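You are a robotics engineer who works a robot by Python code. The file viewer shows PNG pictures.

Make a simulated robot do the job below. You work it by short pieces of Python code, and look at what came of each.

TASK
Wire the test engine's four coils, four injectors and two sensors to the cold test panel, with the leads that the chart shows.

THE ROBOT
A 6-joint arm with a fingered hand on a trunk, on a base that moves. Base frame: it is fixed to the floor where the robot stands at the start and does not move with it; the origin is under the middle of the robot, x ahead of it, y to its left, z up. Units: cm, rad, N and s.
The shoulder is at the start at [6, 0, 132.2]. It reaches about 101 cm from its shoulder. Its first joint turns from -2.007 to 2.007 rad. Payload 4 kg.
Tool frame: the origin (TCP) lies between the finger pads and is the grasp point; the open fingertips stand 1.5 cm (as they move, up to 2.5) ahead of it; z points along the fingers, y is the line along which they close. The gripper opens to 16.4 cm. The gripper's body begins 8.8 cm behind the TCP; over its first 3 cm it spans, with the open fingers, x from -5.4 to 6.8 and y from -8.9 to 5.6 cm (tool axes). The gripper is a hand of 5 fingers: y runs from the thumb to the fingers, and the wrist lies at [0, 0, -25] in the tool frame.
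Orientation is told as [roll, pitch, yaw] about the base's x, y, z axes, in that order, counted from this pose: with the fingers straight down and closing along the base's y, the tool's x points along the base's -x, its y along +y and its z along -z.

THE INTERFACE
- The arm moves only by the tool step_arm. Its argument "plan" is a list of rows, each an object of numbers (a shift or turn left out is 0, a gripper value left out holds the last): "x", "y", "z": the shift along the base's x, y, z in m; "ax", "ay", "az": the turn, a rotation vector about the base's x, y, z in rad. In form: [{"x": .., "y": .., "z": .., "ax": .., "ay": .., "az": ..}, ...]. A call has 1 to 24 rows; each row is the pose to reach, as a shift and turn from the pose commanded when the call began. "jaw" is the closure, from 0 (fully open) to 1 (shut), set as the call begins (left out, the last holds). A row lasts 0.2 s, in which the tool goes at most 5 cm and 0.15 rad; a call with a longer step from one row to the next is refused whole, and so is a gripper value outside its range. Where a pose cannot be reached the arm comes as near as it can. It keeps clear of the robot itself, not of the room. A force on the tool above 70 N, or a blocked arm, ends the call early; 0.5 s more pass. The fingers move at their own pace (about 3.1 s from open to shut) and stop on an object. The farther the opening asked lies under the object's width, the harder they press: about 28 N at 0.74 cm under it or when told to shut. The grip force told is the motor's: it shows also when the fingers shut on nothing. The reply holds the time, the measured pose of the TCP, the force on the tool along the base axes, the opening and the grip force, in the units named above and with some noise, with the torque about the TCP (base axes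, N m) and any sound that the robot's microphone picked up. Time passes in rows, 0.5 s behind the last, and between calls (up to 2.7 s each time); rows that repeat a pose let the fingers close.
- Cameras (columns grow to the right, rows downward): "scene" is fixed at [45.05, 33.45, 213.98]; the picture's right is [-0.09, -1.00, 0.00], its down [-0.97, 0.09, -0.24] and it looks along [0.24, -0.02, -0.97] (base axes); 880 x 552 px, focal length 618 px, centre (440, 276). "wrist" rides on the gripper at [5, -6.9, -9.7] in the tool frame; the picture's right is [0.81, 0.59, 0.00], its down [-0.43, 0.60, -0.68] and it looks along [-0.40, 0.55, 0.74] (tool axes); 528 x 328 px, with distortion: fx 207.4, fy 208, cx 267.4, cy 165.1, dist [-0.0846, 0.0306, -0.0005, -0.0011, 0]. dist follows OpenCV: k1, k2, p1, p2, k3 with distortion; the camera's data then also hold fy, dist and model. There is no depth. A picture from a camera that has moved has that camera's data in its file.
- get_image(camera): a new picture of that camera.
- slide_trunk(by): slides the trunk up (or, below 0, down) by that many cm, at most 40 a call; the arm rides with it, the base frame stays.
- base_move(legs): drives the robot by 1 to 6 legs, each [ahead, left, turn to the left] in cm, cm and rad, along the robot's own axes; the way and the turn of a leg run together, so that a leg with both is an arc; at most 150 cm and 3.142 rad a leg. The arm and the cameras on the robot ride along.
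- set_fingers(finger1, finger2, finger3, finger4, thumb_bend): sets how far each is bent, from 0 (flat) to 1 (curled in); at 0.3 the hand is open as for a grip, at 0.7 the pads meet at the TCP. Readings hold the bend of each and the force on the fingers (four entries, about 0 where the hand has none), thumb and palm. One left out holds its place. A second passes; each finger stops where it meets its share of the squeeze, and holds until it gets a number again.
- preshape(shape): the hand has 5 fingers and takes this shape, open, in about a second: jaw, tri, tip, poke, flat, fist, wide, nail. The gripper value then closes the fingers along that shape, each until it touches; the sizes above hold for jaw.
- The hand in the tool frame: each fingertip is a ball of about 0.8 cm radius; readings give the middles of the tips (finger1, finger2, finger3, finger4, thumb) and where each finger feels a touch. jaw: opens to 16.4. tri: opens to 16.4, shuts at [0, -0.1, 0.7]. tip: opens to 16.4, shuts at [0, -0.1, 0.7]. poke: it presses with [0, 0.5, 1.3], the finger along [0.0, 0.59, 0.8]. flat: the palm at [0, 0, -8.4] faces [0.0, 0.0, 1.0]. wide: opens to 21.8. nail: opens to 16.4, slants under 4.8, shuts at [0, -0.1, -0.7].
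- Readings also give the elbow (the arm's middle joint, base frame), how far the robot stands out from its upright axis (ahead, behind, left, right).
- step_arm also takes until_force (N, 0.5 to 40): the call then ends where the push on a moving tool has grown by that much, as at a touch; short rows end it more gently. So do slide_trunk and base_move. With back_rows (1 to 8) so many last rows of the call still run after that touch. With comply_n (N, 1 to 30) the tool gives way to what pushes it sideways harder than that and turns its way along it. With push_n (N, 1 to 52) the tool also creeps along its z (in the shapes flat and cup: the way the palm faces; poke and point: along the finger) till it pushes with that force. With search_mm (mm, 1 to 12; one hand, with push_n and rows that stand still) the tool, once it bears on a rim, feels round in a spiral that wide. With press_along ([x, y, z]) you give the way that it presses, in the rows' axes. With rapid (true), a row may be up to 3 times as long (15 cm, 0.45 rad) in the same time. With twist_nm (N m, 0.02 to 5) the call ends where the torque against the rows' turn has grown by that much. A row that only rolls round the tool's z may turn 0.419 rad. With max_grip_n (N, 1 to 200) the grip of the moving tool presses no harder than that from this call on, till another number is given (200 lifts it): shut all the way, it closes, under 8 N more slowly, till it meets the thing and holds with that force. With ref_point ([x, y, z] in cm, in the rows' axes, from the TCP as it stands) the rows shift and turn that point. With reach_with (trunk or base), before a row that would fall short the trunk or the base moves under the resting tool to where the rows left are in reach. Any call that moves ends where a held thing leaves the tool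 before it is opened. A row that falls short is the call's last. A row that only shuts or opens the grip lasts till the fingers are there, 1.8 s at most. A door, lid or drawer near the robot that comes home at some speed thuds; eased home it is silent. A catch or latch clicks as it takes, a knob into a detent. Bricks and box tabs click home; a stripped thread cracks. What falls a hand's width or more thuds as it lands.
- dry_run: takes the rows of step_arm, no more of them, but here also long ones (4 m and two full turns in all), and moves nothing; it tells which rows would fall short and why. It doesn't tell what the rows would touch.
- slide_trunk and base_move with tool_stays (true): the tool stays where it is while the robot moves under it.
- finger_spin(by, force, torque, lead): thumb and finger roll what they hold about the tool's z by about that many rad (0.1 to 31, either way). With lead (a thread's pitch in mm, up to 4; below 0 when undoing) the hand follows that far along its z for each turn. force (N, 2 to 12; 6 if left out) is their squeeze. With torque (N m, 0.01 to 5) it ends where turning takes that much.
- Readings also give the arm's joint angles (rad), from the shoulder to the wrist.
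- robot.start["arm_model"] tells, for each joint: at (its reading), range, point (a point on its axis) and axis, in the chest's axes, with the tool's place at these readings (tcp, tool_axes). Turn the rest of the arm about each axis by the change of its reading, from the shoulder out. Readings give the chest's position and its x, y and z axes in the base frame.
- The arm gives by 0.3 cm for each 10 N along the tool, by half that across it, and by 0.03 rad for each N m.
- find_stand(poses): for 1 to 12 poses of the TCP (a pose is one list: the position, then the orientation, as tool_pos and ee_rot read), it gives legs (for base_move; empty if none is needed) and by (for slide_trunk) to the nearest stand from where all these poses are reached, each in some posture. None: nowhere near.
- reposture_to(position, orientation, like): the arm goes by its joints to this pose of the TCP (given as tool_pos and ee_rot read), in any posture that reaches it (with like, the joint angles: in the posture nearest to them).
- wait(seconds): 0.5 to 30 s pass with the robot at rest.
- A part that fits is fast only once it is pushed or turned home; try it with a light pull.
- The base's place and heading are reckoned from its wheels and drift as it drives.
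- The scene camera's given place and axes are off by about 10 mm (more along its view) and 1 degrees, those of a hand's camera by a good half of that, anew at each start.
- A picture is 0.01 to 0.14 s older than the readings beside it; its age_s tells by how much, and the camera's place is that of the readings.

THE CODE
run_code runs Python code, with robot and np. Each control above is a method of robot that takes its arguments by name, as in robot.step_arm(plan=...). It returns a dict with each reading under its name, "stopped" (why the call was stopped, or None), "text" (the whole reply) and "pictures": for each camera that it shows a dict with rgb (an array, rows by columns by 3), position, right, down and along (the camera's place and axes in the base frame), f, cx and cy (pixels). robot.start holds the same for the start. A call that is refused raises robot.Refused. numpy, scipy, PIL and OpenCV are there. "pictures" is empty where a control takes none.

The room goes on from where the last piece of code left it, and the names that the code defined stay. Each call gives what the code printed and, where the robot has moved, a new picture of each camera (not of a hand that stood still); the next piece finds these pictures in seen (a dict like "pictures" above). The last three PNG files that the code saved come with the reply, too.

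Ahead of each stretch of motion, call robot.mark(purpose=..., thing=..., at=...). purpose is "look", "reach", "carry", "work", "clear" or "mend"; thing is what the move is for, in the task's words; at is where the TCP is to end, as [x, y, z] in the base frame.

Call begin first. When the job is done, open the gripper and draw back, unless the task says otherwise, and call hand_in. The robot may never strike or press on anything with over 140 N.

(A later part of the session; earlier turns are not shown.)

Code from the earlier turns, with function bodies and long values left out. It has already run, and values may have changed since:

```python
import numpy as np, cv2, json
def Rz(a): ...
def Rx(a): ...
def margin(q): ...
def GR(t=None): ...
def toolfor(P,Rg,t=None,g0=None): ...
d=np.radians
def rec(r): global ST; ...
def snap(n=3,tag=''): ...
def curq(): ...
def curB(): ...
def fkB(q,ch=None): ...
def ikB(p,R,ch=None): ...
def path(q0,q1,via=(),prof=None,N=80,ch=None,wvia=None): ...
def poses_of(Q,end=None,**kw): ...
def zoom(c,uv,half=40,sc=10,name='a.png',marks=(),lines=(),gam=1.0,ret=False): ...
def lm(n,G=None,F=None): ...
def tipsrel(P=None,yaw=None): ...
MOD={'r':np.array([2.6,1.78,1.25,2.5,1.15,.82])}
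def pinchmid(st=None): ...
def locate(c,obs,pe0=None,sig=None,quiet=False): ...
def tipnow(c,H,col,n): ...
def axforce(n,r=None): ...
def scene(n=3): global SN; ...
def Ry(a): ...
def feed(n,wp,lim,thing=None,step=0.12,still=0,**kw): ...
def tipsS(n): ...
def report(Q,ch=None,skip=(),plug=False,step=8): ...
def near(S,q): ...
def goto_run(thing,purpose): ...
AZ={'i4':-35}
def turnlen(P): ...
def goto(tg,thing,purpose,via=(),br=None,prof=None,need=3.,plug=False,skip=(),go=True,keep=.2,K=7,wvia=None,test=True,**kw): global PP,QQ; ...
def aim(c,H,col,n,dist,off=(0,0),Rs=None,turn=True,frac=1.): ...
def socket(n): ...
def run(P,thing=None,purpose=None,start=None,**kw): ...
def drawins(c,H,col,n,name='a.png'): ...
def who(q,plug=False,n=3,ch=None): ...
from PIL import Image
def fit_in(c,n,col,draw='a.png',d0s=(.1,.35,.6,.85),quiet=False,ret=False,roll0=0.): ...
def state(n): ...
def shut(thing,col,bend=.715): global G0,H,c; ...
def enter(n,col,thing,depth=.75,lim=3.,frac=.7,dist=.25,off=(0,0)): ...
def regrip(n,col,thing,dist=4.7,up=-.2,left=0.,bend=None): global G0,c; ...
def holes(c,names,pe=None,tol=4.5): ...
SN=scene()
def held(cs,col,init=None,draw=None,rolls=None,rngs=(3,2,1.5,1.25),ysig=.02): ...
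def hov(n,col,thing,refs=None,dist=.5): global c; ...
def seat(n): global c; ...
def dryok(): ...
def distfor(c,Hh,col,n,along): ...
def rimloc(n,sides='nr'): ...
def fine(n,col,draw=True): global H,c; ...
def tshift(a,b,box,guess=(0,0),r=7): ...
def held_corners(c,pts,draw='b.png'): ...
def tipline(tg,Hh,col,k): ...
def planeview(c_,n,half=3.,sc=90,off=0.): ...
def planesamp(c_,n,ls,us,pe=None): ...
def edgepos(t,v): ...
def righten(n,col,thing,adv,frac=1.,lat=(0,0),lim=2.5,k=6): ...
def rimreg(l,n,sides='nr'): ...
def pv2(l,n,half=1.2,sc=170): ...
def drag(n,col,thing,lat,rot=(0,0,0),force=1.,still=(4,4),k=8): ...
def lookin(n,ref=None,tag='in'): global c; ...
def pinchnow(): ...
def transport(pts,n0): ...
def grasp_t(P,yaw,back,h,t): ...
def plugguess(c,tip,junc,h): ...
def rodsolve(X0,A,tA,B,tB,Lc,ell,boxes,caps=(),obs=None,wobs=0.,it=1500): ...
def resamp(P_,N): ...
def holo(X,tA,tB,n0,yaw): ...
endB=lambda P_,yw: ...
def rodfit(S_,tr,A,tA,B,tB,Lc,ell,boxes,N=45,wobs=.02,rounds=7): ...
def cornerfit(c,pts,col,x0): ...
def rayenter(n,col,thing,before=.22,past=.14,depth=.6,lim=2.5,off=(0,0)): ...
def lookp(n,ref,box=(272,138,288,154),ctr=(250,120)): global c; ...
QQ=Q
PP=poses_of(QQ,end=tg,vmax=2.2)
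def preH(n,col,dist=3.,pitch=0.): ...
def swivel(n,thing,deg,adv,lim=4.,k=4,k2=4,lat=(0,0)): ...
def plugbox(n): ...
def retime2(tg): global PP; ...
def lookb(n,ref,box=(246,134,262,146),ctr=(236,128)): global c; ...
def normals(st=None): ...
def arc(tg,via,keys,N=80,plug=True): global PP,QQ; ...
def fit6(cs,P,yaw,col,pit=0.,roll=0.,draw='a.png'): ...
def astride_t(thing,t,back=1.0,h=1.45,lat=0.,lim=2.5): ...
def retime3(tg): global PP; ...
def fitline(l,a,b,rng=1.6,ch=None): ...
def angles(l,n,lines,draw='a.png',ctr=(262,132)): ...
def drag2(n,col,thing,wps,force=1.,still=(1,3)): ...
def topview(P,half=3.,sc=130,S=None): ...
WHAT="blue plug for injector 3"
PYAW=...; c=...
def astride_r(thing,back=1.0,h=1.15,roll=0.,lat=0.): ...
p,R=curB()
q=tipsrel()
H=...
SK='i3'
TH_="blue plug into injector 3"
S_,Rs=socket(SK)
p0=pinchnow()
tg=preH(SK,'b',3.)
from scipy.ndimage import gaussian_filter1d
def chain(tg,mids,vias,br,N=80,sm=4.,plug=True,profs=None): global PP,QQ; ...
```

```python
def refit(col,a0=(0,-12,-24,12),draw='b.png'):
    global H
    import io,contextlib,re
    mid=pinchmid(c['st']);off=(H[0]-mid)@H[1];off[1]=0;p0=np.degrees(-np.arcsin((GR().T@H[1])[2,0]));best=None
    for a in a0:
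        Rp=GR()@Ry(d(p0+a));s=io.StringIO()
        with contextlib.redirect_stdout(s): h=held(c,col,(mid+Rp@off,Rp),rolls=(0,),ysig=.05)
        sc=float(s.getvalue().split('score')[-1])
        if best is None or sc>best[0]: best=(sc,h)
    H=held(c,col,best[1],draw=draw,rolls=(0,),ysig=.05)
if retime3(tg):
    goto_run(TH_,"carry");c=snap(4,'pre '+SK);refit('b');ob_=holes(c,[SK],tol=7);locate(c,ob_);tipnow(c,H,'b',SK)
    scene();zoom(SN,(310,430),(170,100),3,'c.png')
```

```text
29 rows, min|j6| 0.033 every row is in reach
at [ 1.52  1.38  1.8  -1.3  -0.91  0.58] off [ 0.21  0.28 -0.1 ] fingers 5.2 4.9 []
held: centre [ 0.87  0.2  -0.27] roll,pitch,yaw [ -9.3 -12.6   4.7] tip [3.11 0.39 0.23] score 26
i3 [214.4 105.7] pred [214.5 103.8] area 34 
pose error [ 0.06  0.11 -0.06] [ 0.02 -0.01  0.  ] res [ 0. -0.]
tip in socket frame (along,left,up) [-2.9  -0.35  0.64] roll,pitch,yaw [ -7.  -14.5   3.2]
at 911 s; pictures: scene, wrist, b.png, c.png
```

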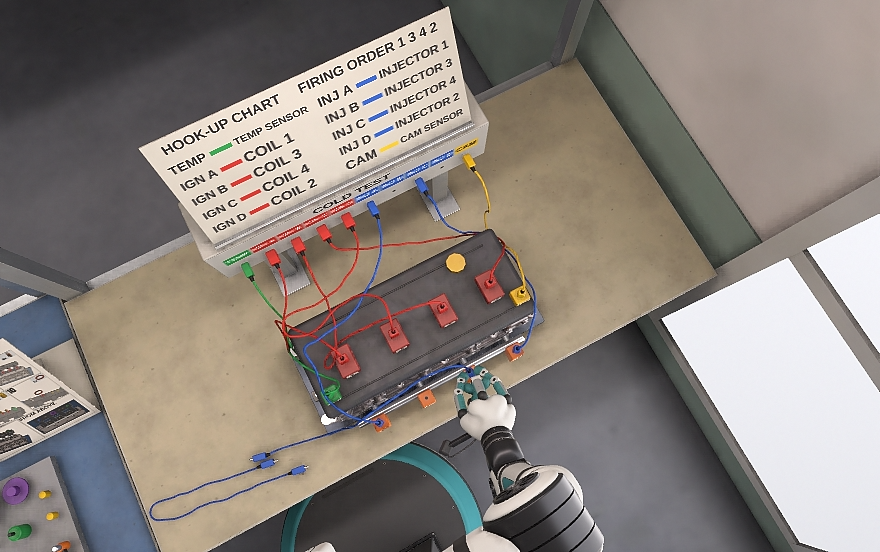

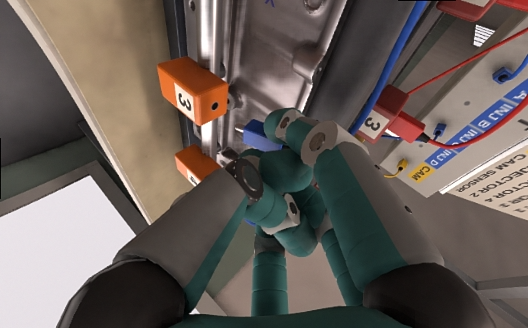

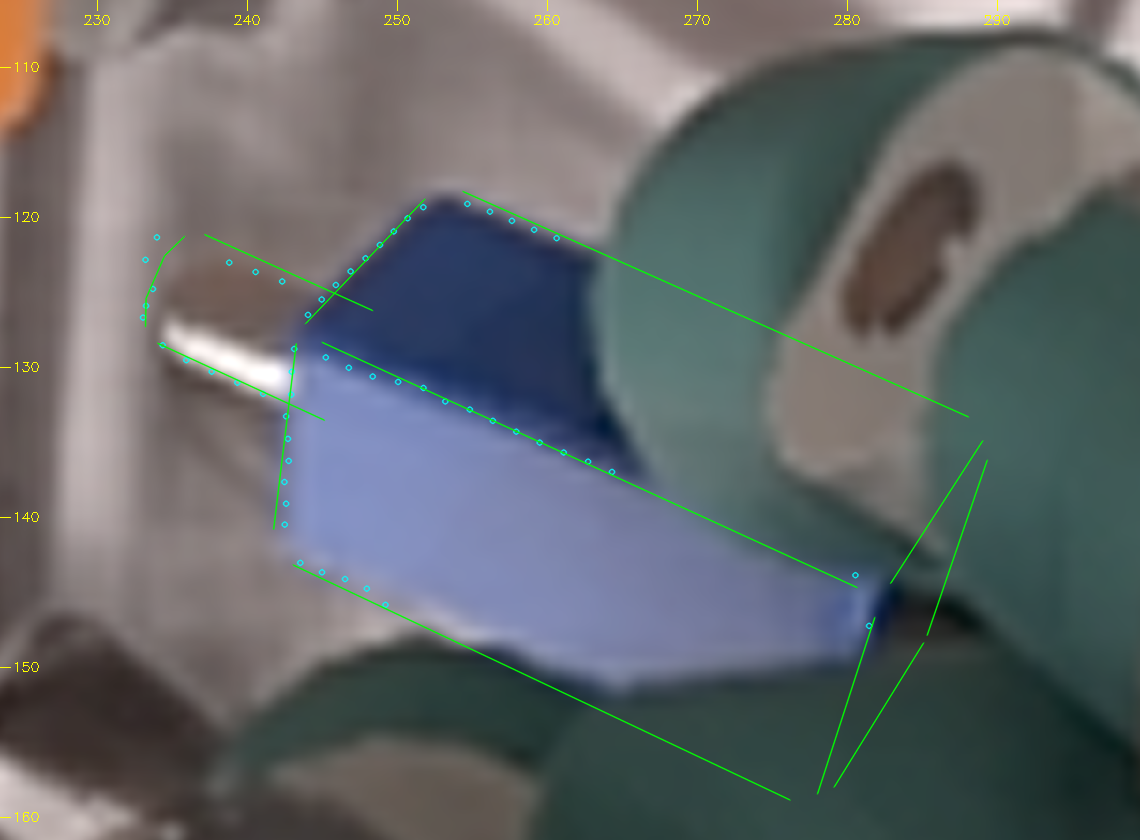

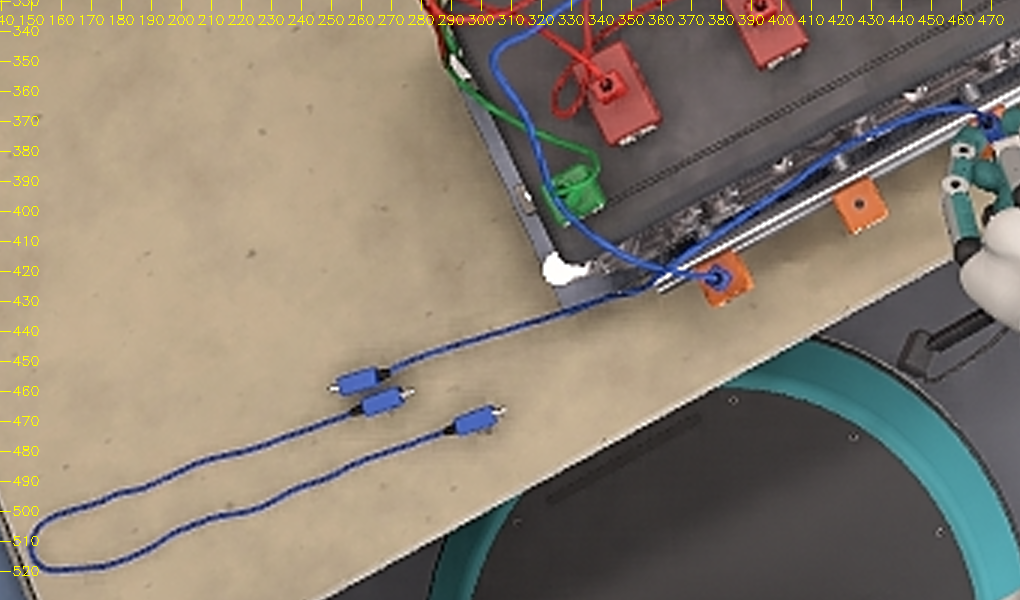

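```python
tgx=aim(c,H,'b',SK,.6);q=near(ikB(*tgx),curq());print(q.round(2),round(margin(q),2),who(q))
hov(SK,'b',TH_,dist=.6)
refit('b',a0=(0,-6));tipnow(c,H,'b',SK);drawins(c,H,'b',SK);print(axforce(SK).round(1))
```

```text
[ 1.61  1.61  1.54 -1.46 -1.15  0.71] 0.26 [(2.9, 'inj3', 10), (4.1, 'engine', 0), (5.5, 'rail', 4)]
i3 [227.4 120.5] pred [227.2 120.8] area 28 
tip in socket frame (along,left,up) [-0.61  0.12 -0.12] roll,pitch,yaw [-7.4 -0.1  0.2]
fingers [5.0, 0.1, 5.0, 0.0]
held: centre [ 0.94  0.2  -0.42] roll,pitch,yaw [  4.5 -18.2   4.9] tip [3.12 0.39 0.3 ] score 26
tip in socket frame (along,left,up) [-0.59  0.13 -0.04] roll,pitch,yaw [ 6.2 -5.7  0.5]
[0.5 0.2 0.7]
at 913 s; pictures: scene, wrist, b.png, a.png
```

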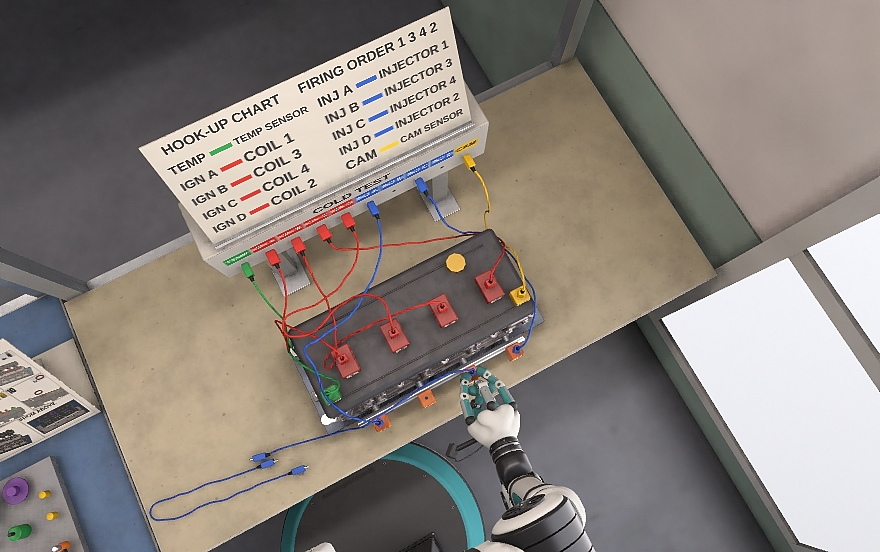

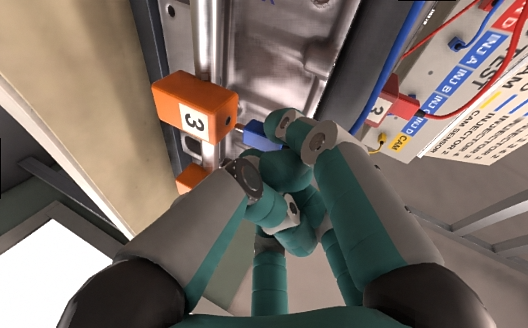

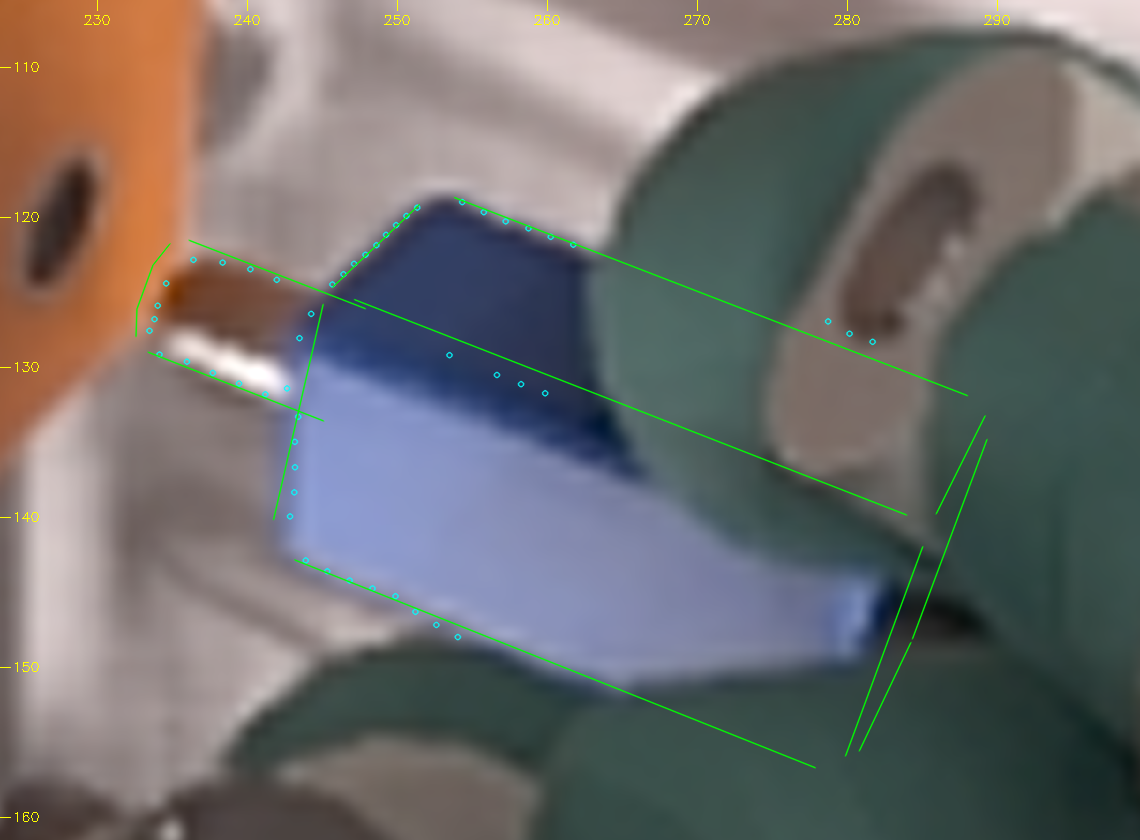

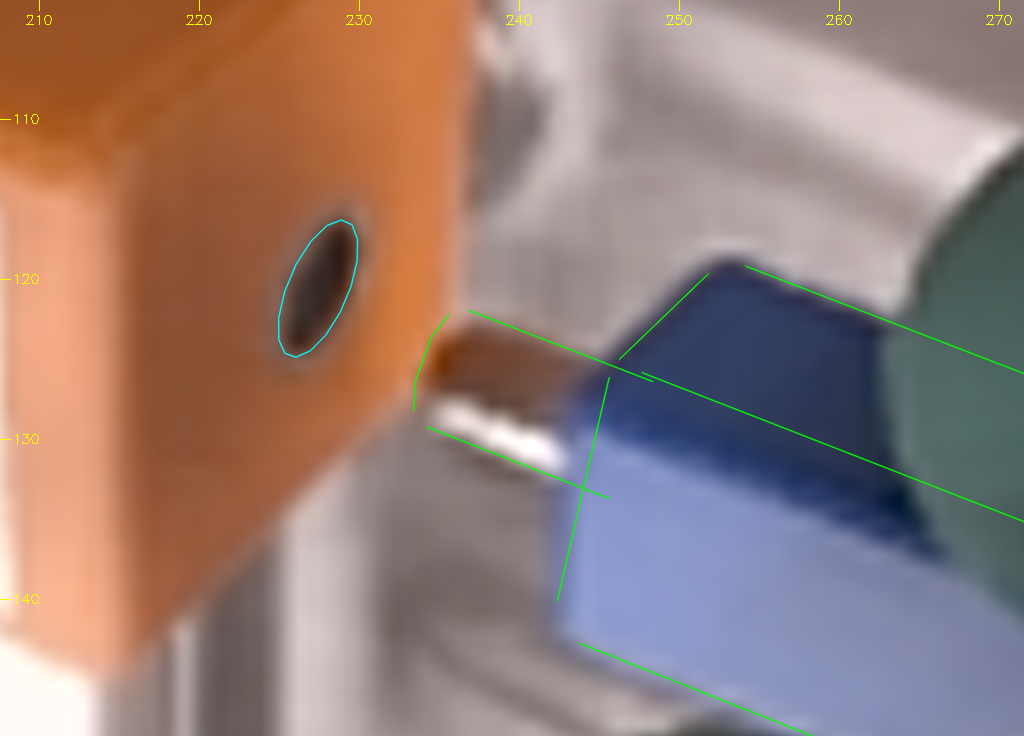

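```python
mid=pinchmid(c['st']);Rp=GR()@Ry(d(-12))@Rz(d(6))@Rx(d(-10));H=held(c,'b',(mid+Rp@[.8,0,-.4],Rp),draw='b.png',rolls=(0,),ysig=.12);e,a=tipnow(c,H,'b',SK)
if a[0]<0:
    cfree=c;enter(SK,'b',TH_,depth=.5,lim=2.2,off=(0.03,0.));lookb(SK,cfree,box=(238,118,258,144),ctr=(238,126))
```

```text
held: centre [ 0.97  0.2  -0.41] roll,pitch,yaw [-14.1  -7.8  11.9] tip [ 3.2   0.67 -0.09] score 32
tip in socket frame (along,left,up) [-0.57  0.41 -0.43] roll,pitch,yaw [-11.1   3.6   7.8]
to target [ 0.28 -0.03  0.11] force [-0.8 -0.4 -0.2] fingers [5.3, 5.3] stopped in row 7: the force on the tool 
tip in socket frame (along,left,up) [ 0.04 -0.    0.1 ] roll,pitch,yaw [-11.1   1.1   2.3]
body shift (array([1.  , 0.33]), 0.83)
at 915 s; pictures: scene, wrist, b.png, a.png
```

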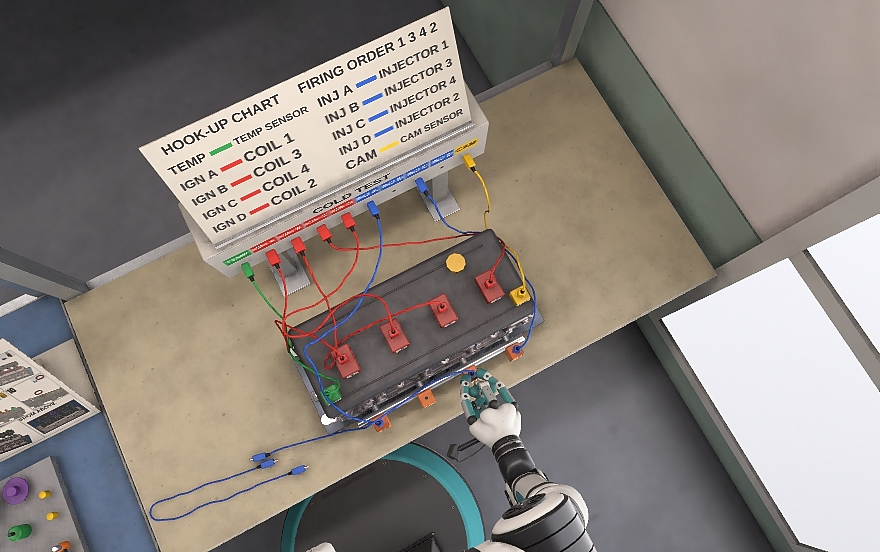

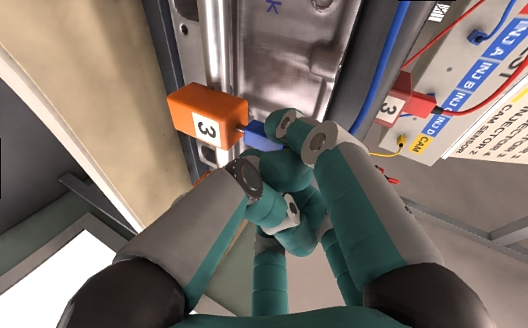

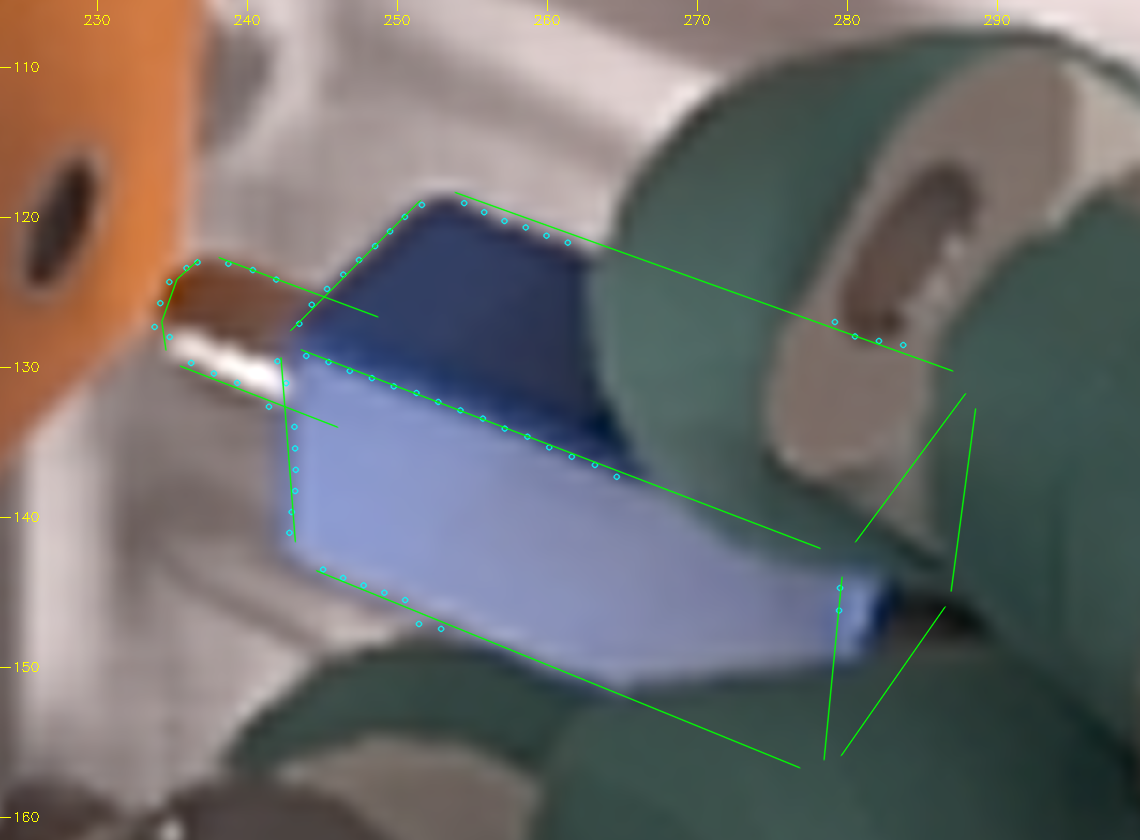

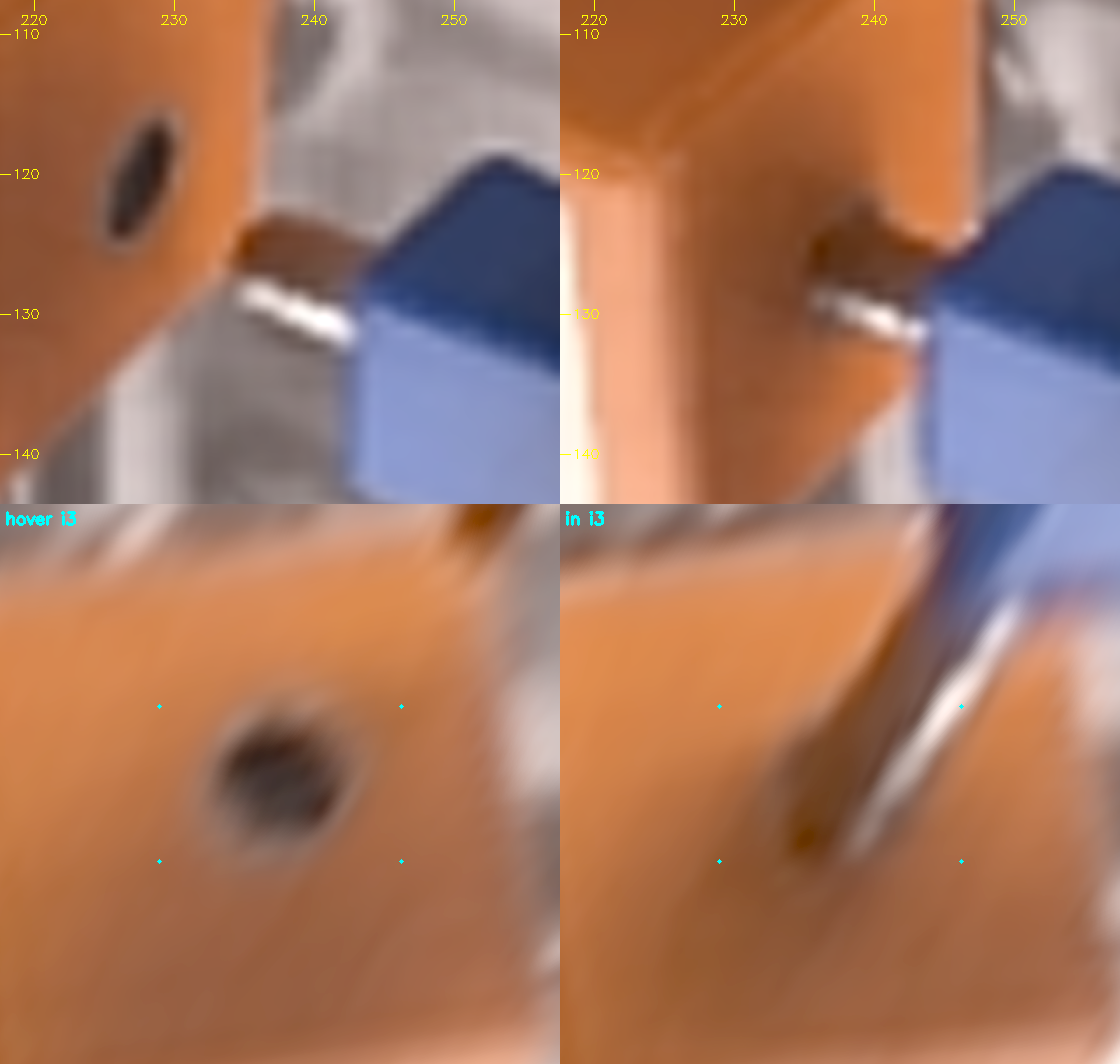

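```python
r=drag2(SK,'b',TH_,[(.08,-.4,0,0,0,8)],force=1.,still=(1,4))
lookb(SK,cfree,box=(238,118,258,144),ctr=(238,126));x=fit_in(c,SK,'b',draw='b.png',d0s=(0,.15,.3),roll0=d(-11))
```

```text
tip moved [ 0.1   0.06 -0.45] force [-0.8  0.8  0.9] fingers [5.2, 5.3] ['mean force: [-0.07, -0.17, 1.11]']
tip in socket frame (along,left,up) [ 0.16  0.03 -0.34] roll,pitch,yaw [-11.1   1.1   2.3]
body shift (array([0.67, 1.5 ]), 0.83)
in i3 depth 0.22 roll,pitch,yaw [-11.3 -11.4  -2.7] off [ 0.01 -0.01] pinch on plug [-0.89 -0.37  0.79] score 31
at 917 s; pictures: scene, wrist, a.png, b.png
```

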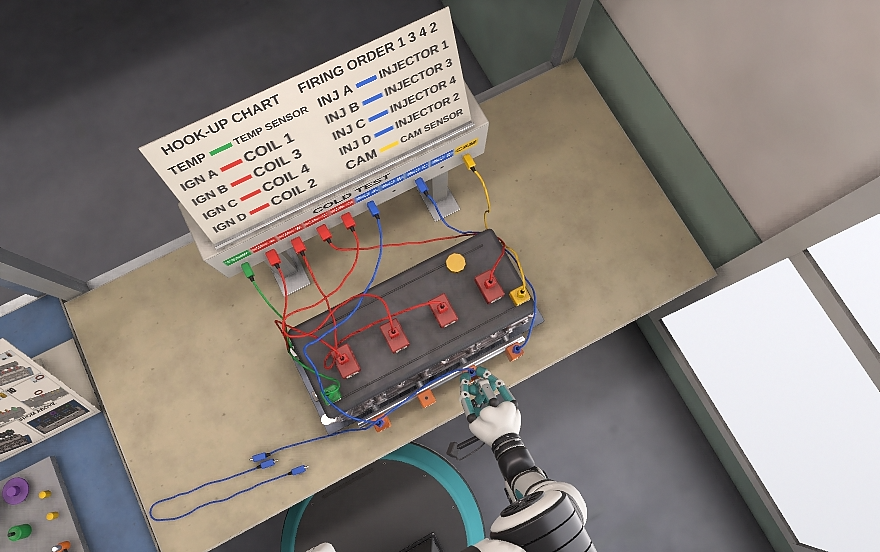

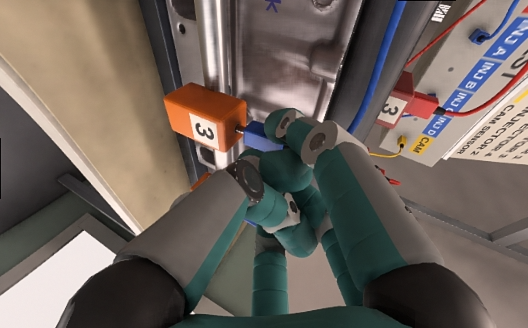

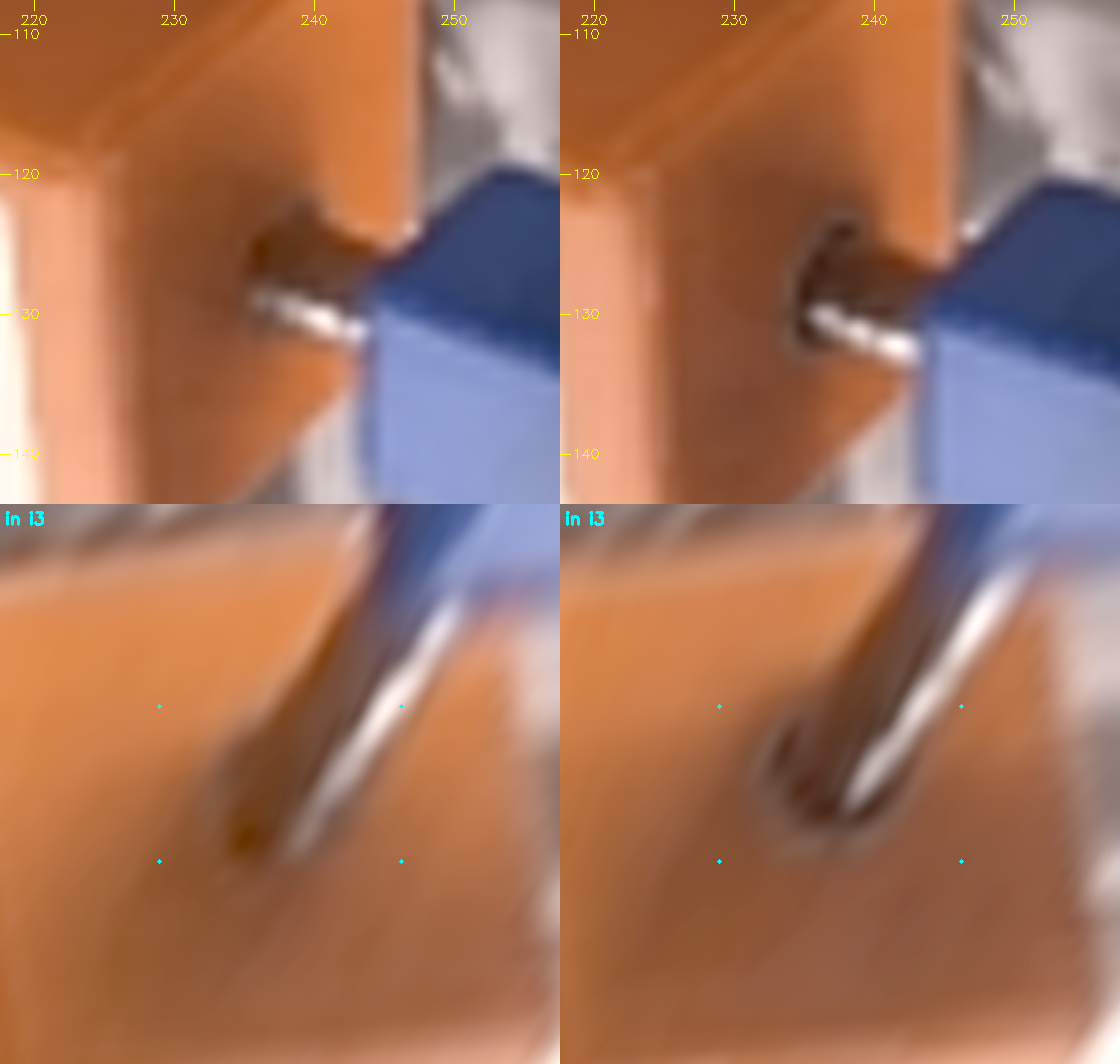

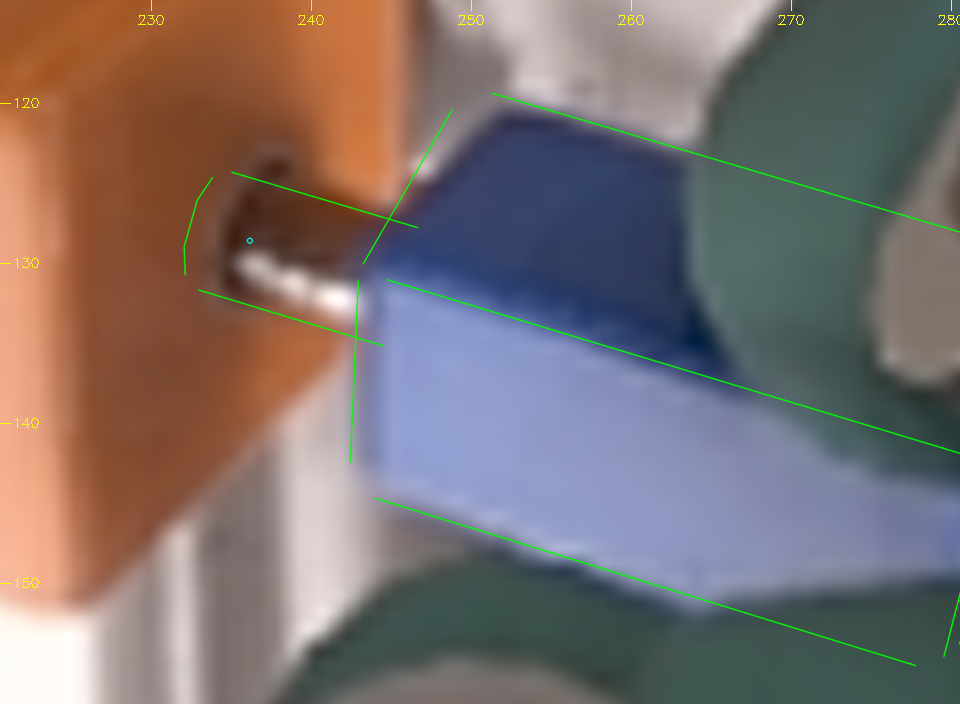

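```python
r=feed(SK,[(.15,0,.12),(.95,0,.17)],5.2,TH_,step=.1)
lookb(SK,cfree,box=(238,118,258,144),ctr=(244,128));x=fit_in(c,SK,'b',draw='b.png',d0s=(.15,.3,.45),roll0=d(-11));tipsS(SK);print(normals())
scene(8);Image.fromarray(np.hstack([topview(lm(n)+[0,0,z],3.6,72) for n,z in(('i3',3.3),('i1',2.8))])).save('c.png')
```

```text
moved [0.58 0.15 0.32] force [-2.  -0.2  0.4] fingers 5.3 5.4 ['stopped in row 11: the force on the tool changed by as much as was asked; the commanded po']
tip in socket frame (along,left,up) [ 0.69  0.15 -0.04] roll,pitch,yaw [-11.    1.4   2.3]
body shift (array([4.83, 0.67]), 0.8)
in i3 depth 0.37 roll,pitch,yaw [-10.5   0.4   1.7] off [0.03 0.02] pinch on plug [-0.67 -0.05  0.5 ] score 25
tips f1,f3,f2 (along,left,up) [[-2.66, -1.24, 0.57], [-2.51, 1.36, 0.53], [-2.04, 0.17, 3.19]]
([[-0.09, 0.51, -0.06], [0.11, -0.58, 0.04]], np.float64(2.6))
at 920 s; pictures: scene, wrist, a.png, b.png, c.png
```

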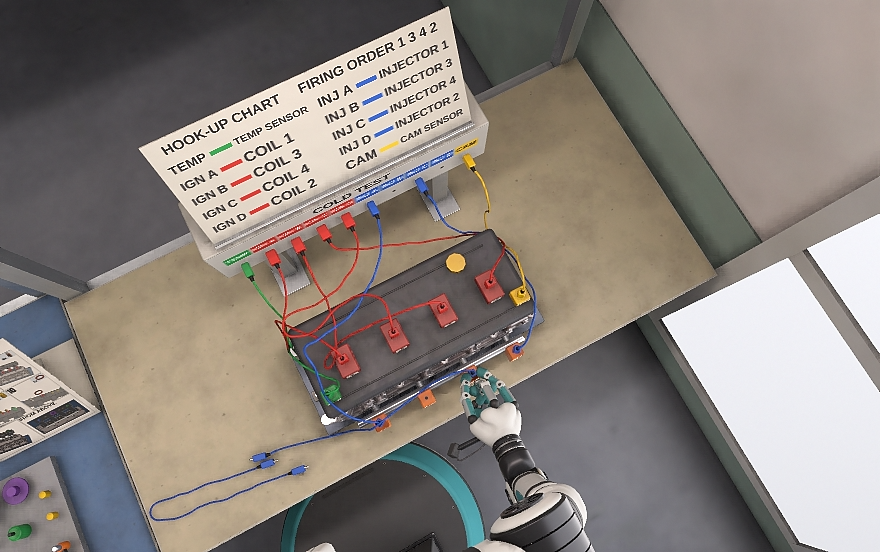

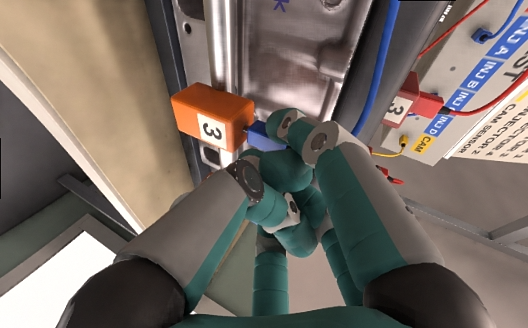

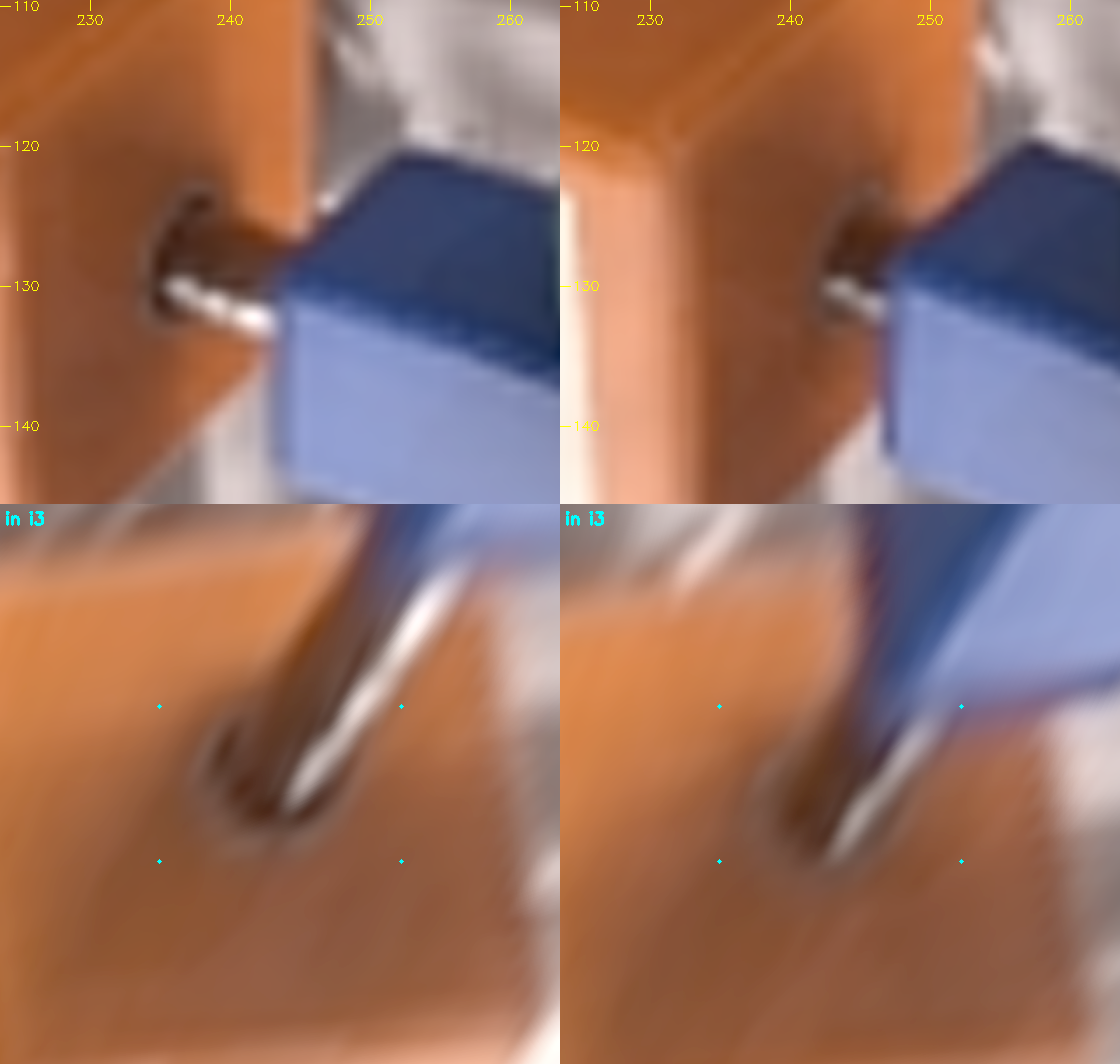

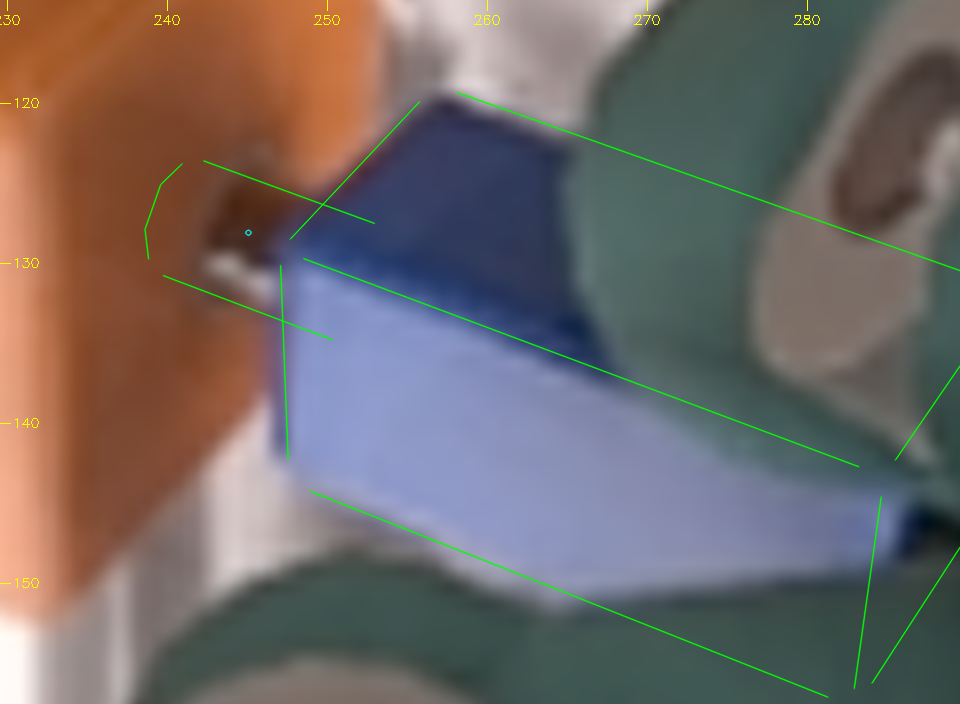

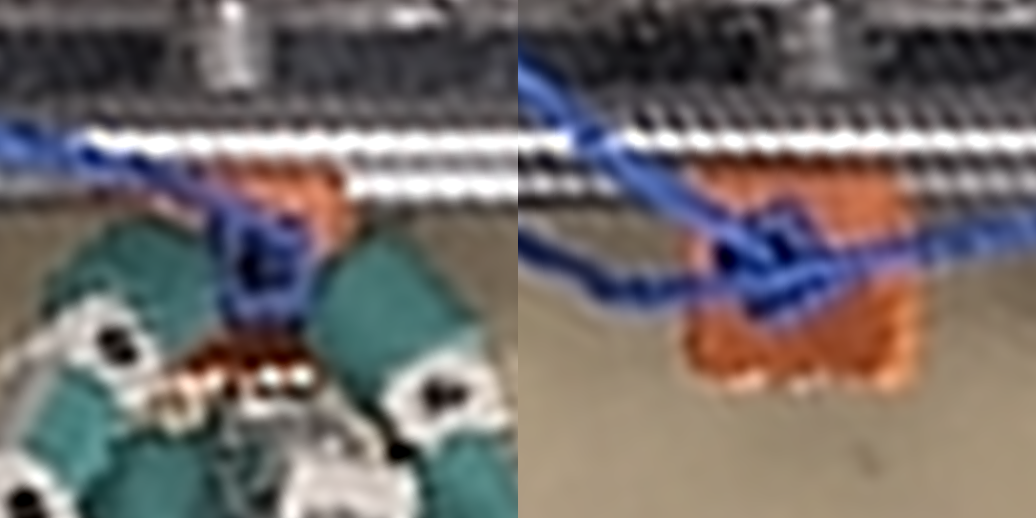

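```python
q=regrip(SK,'b',TH_,dist=4.55,up=-.1,left=-.2)
x=fit_in(c,SK,'b',draw='b.png',d0s=(.15,.3,.45),roll0=d(-11));print(ST['finger forces'],ST['bend'])
scene(8);Image.fromarray(np.hstack([topview(lm(n)+[0,0,z],3.6,72) for n,z in(('i3',3.3),('i4',2.8))])).save('c.png')
```

```text
tips f1,f3,f2 (along,left,up) [[-4.6, -2.29, -0.11], [-4.63, 1.91, -0.22], [-4.18, 0.03, 2.45]]
behind i3 depth 0.43 roll,pitch,yaw [-10.4  -4.4  -3.7] off [0.02 0.01] pinch on plug [-2.68 -0.54  0.11] score 65
[0.0, 0.0, 0.0, 0.0, 0.0, 0.0] [0.63, 0.82, 0.63, 0.89, 1.0]
at 923 s; pictures: scene, wrist, b.png, c.png
```

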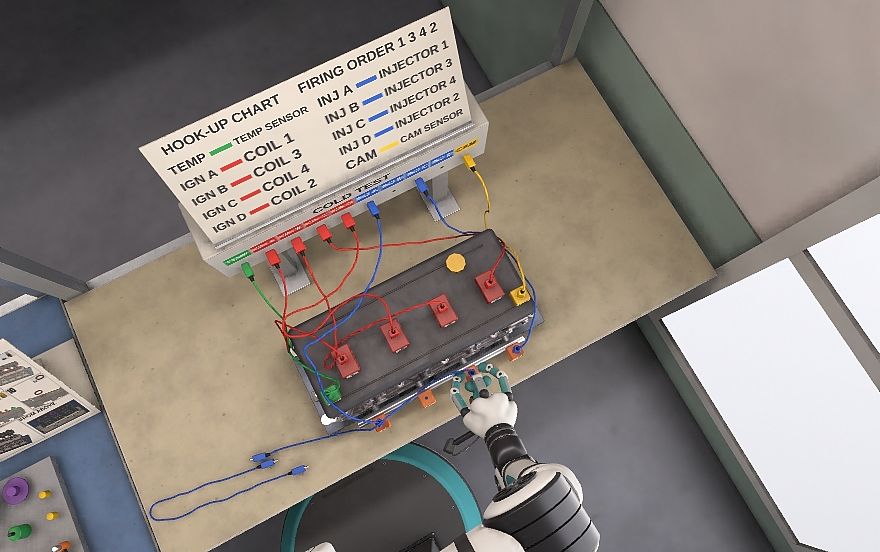

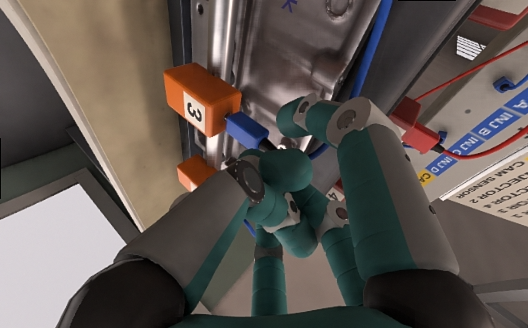

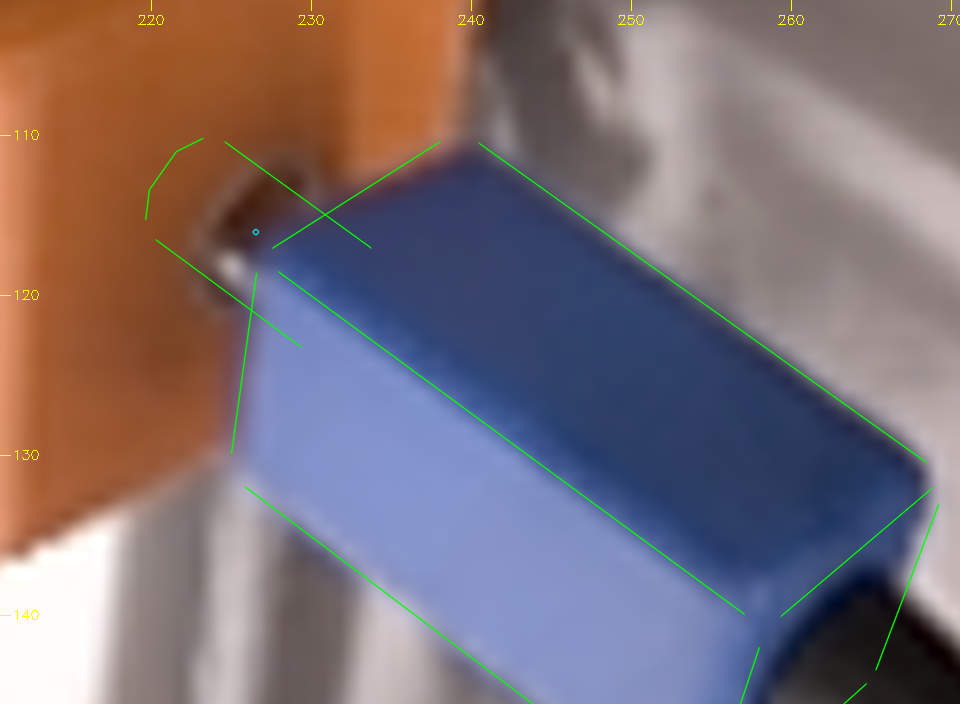

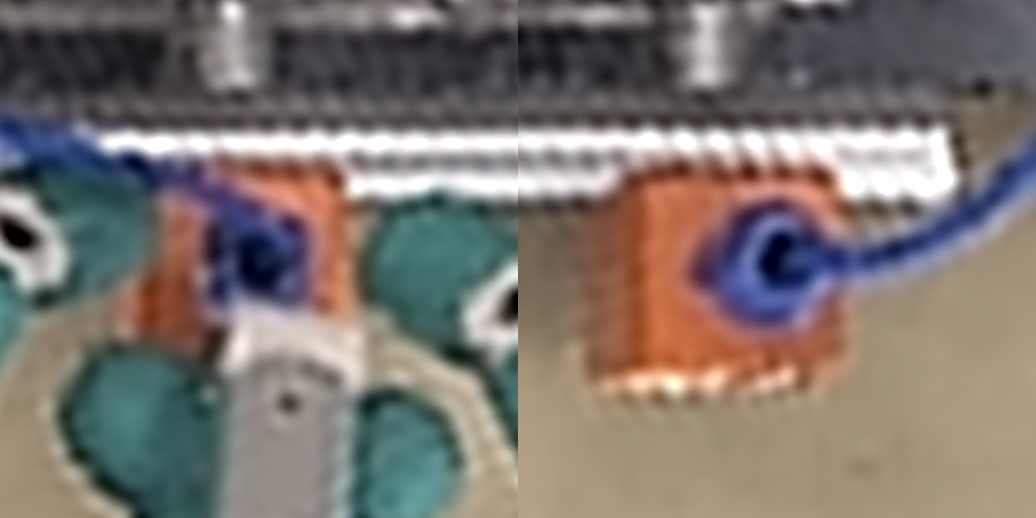

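```python
print(SK,AZ[SK],TH_)
robot.mark(purpose="work",thing=TH_,at=[float(v) for v in ST['tool_pos']])
r=rec(robot.set_fingers(finger1=.70,finger3=.70));print(r['finger forces'],r['bend'])
q=tipsS(SK)
```

```text
i3 -8 blue plug into injector 3
[2.7, 0.0, 2.5, 0.1, 0.1, 0.0] [0.67, 0.82, 0.69, 0.9, 1.0]
tips f1,f3,f2 (along,left,up) [[-4.15, -1.23, -0.03], [-4.22, 0.63, 0.04], [-4.22, 0.07, 2.37]]
at 924 s; pictures: scene, wrist
```

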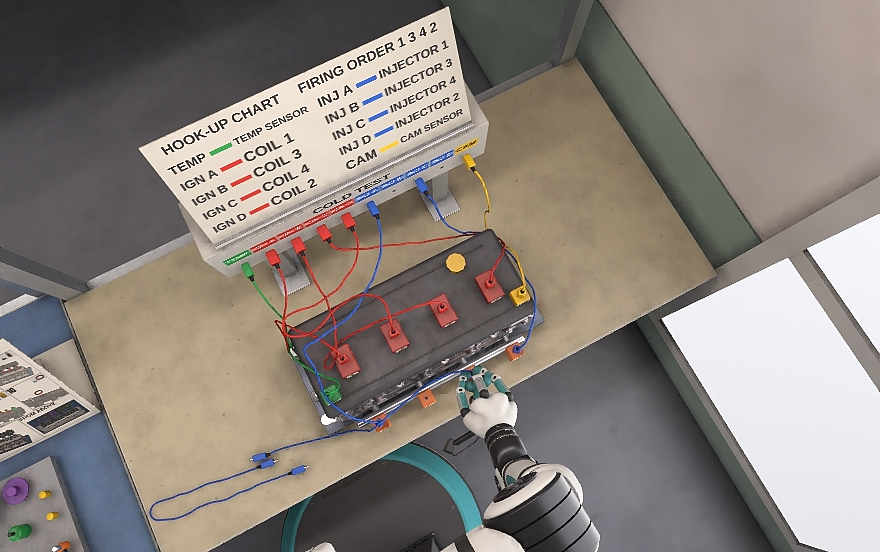

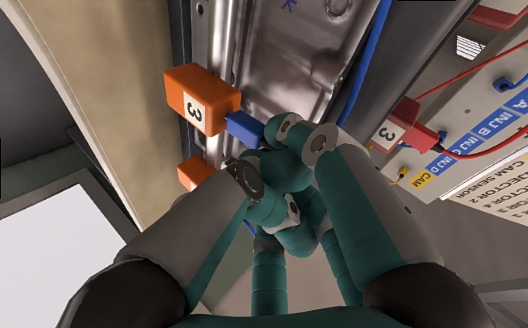

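```python
seat(SK);state(SK);x=fit_in(c,SK,'b',d0s=(.3,.5,.7),roll0=d(-11));print(MOD['b'],axforce(SK).round(1))
```

```text
touch [[-4.15, -0.71, -0.01], [-4.06, 0.04, -0.02]] hand centre [-4.17 -0.36 -0.35]
home i3 depth 0.38 roll,pitch,yaw [-9.9 -1.4  2.7] off [ 0.01 -0.01] pinch on plug [-2.22 -0.15  0.07] score 55
[ 2.77  1.37  1.37  2.3   0.53 -1.  ] [-1.4  0.  -0.9]
at 924 s; pictures: b.png, a.png
```

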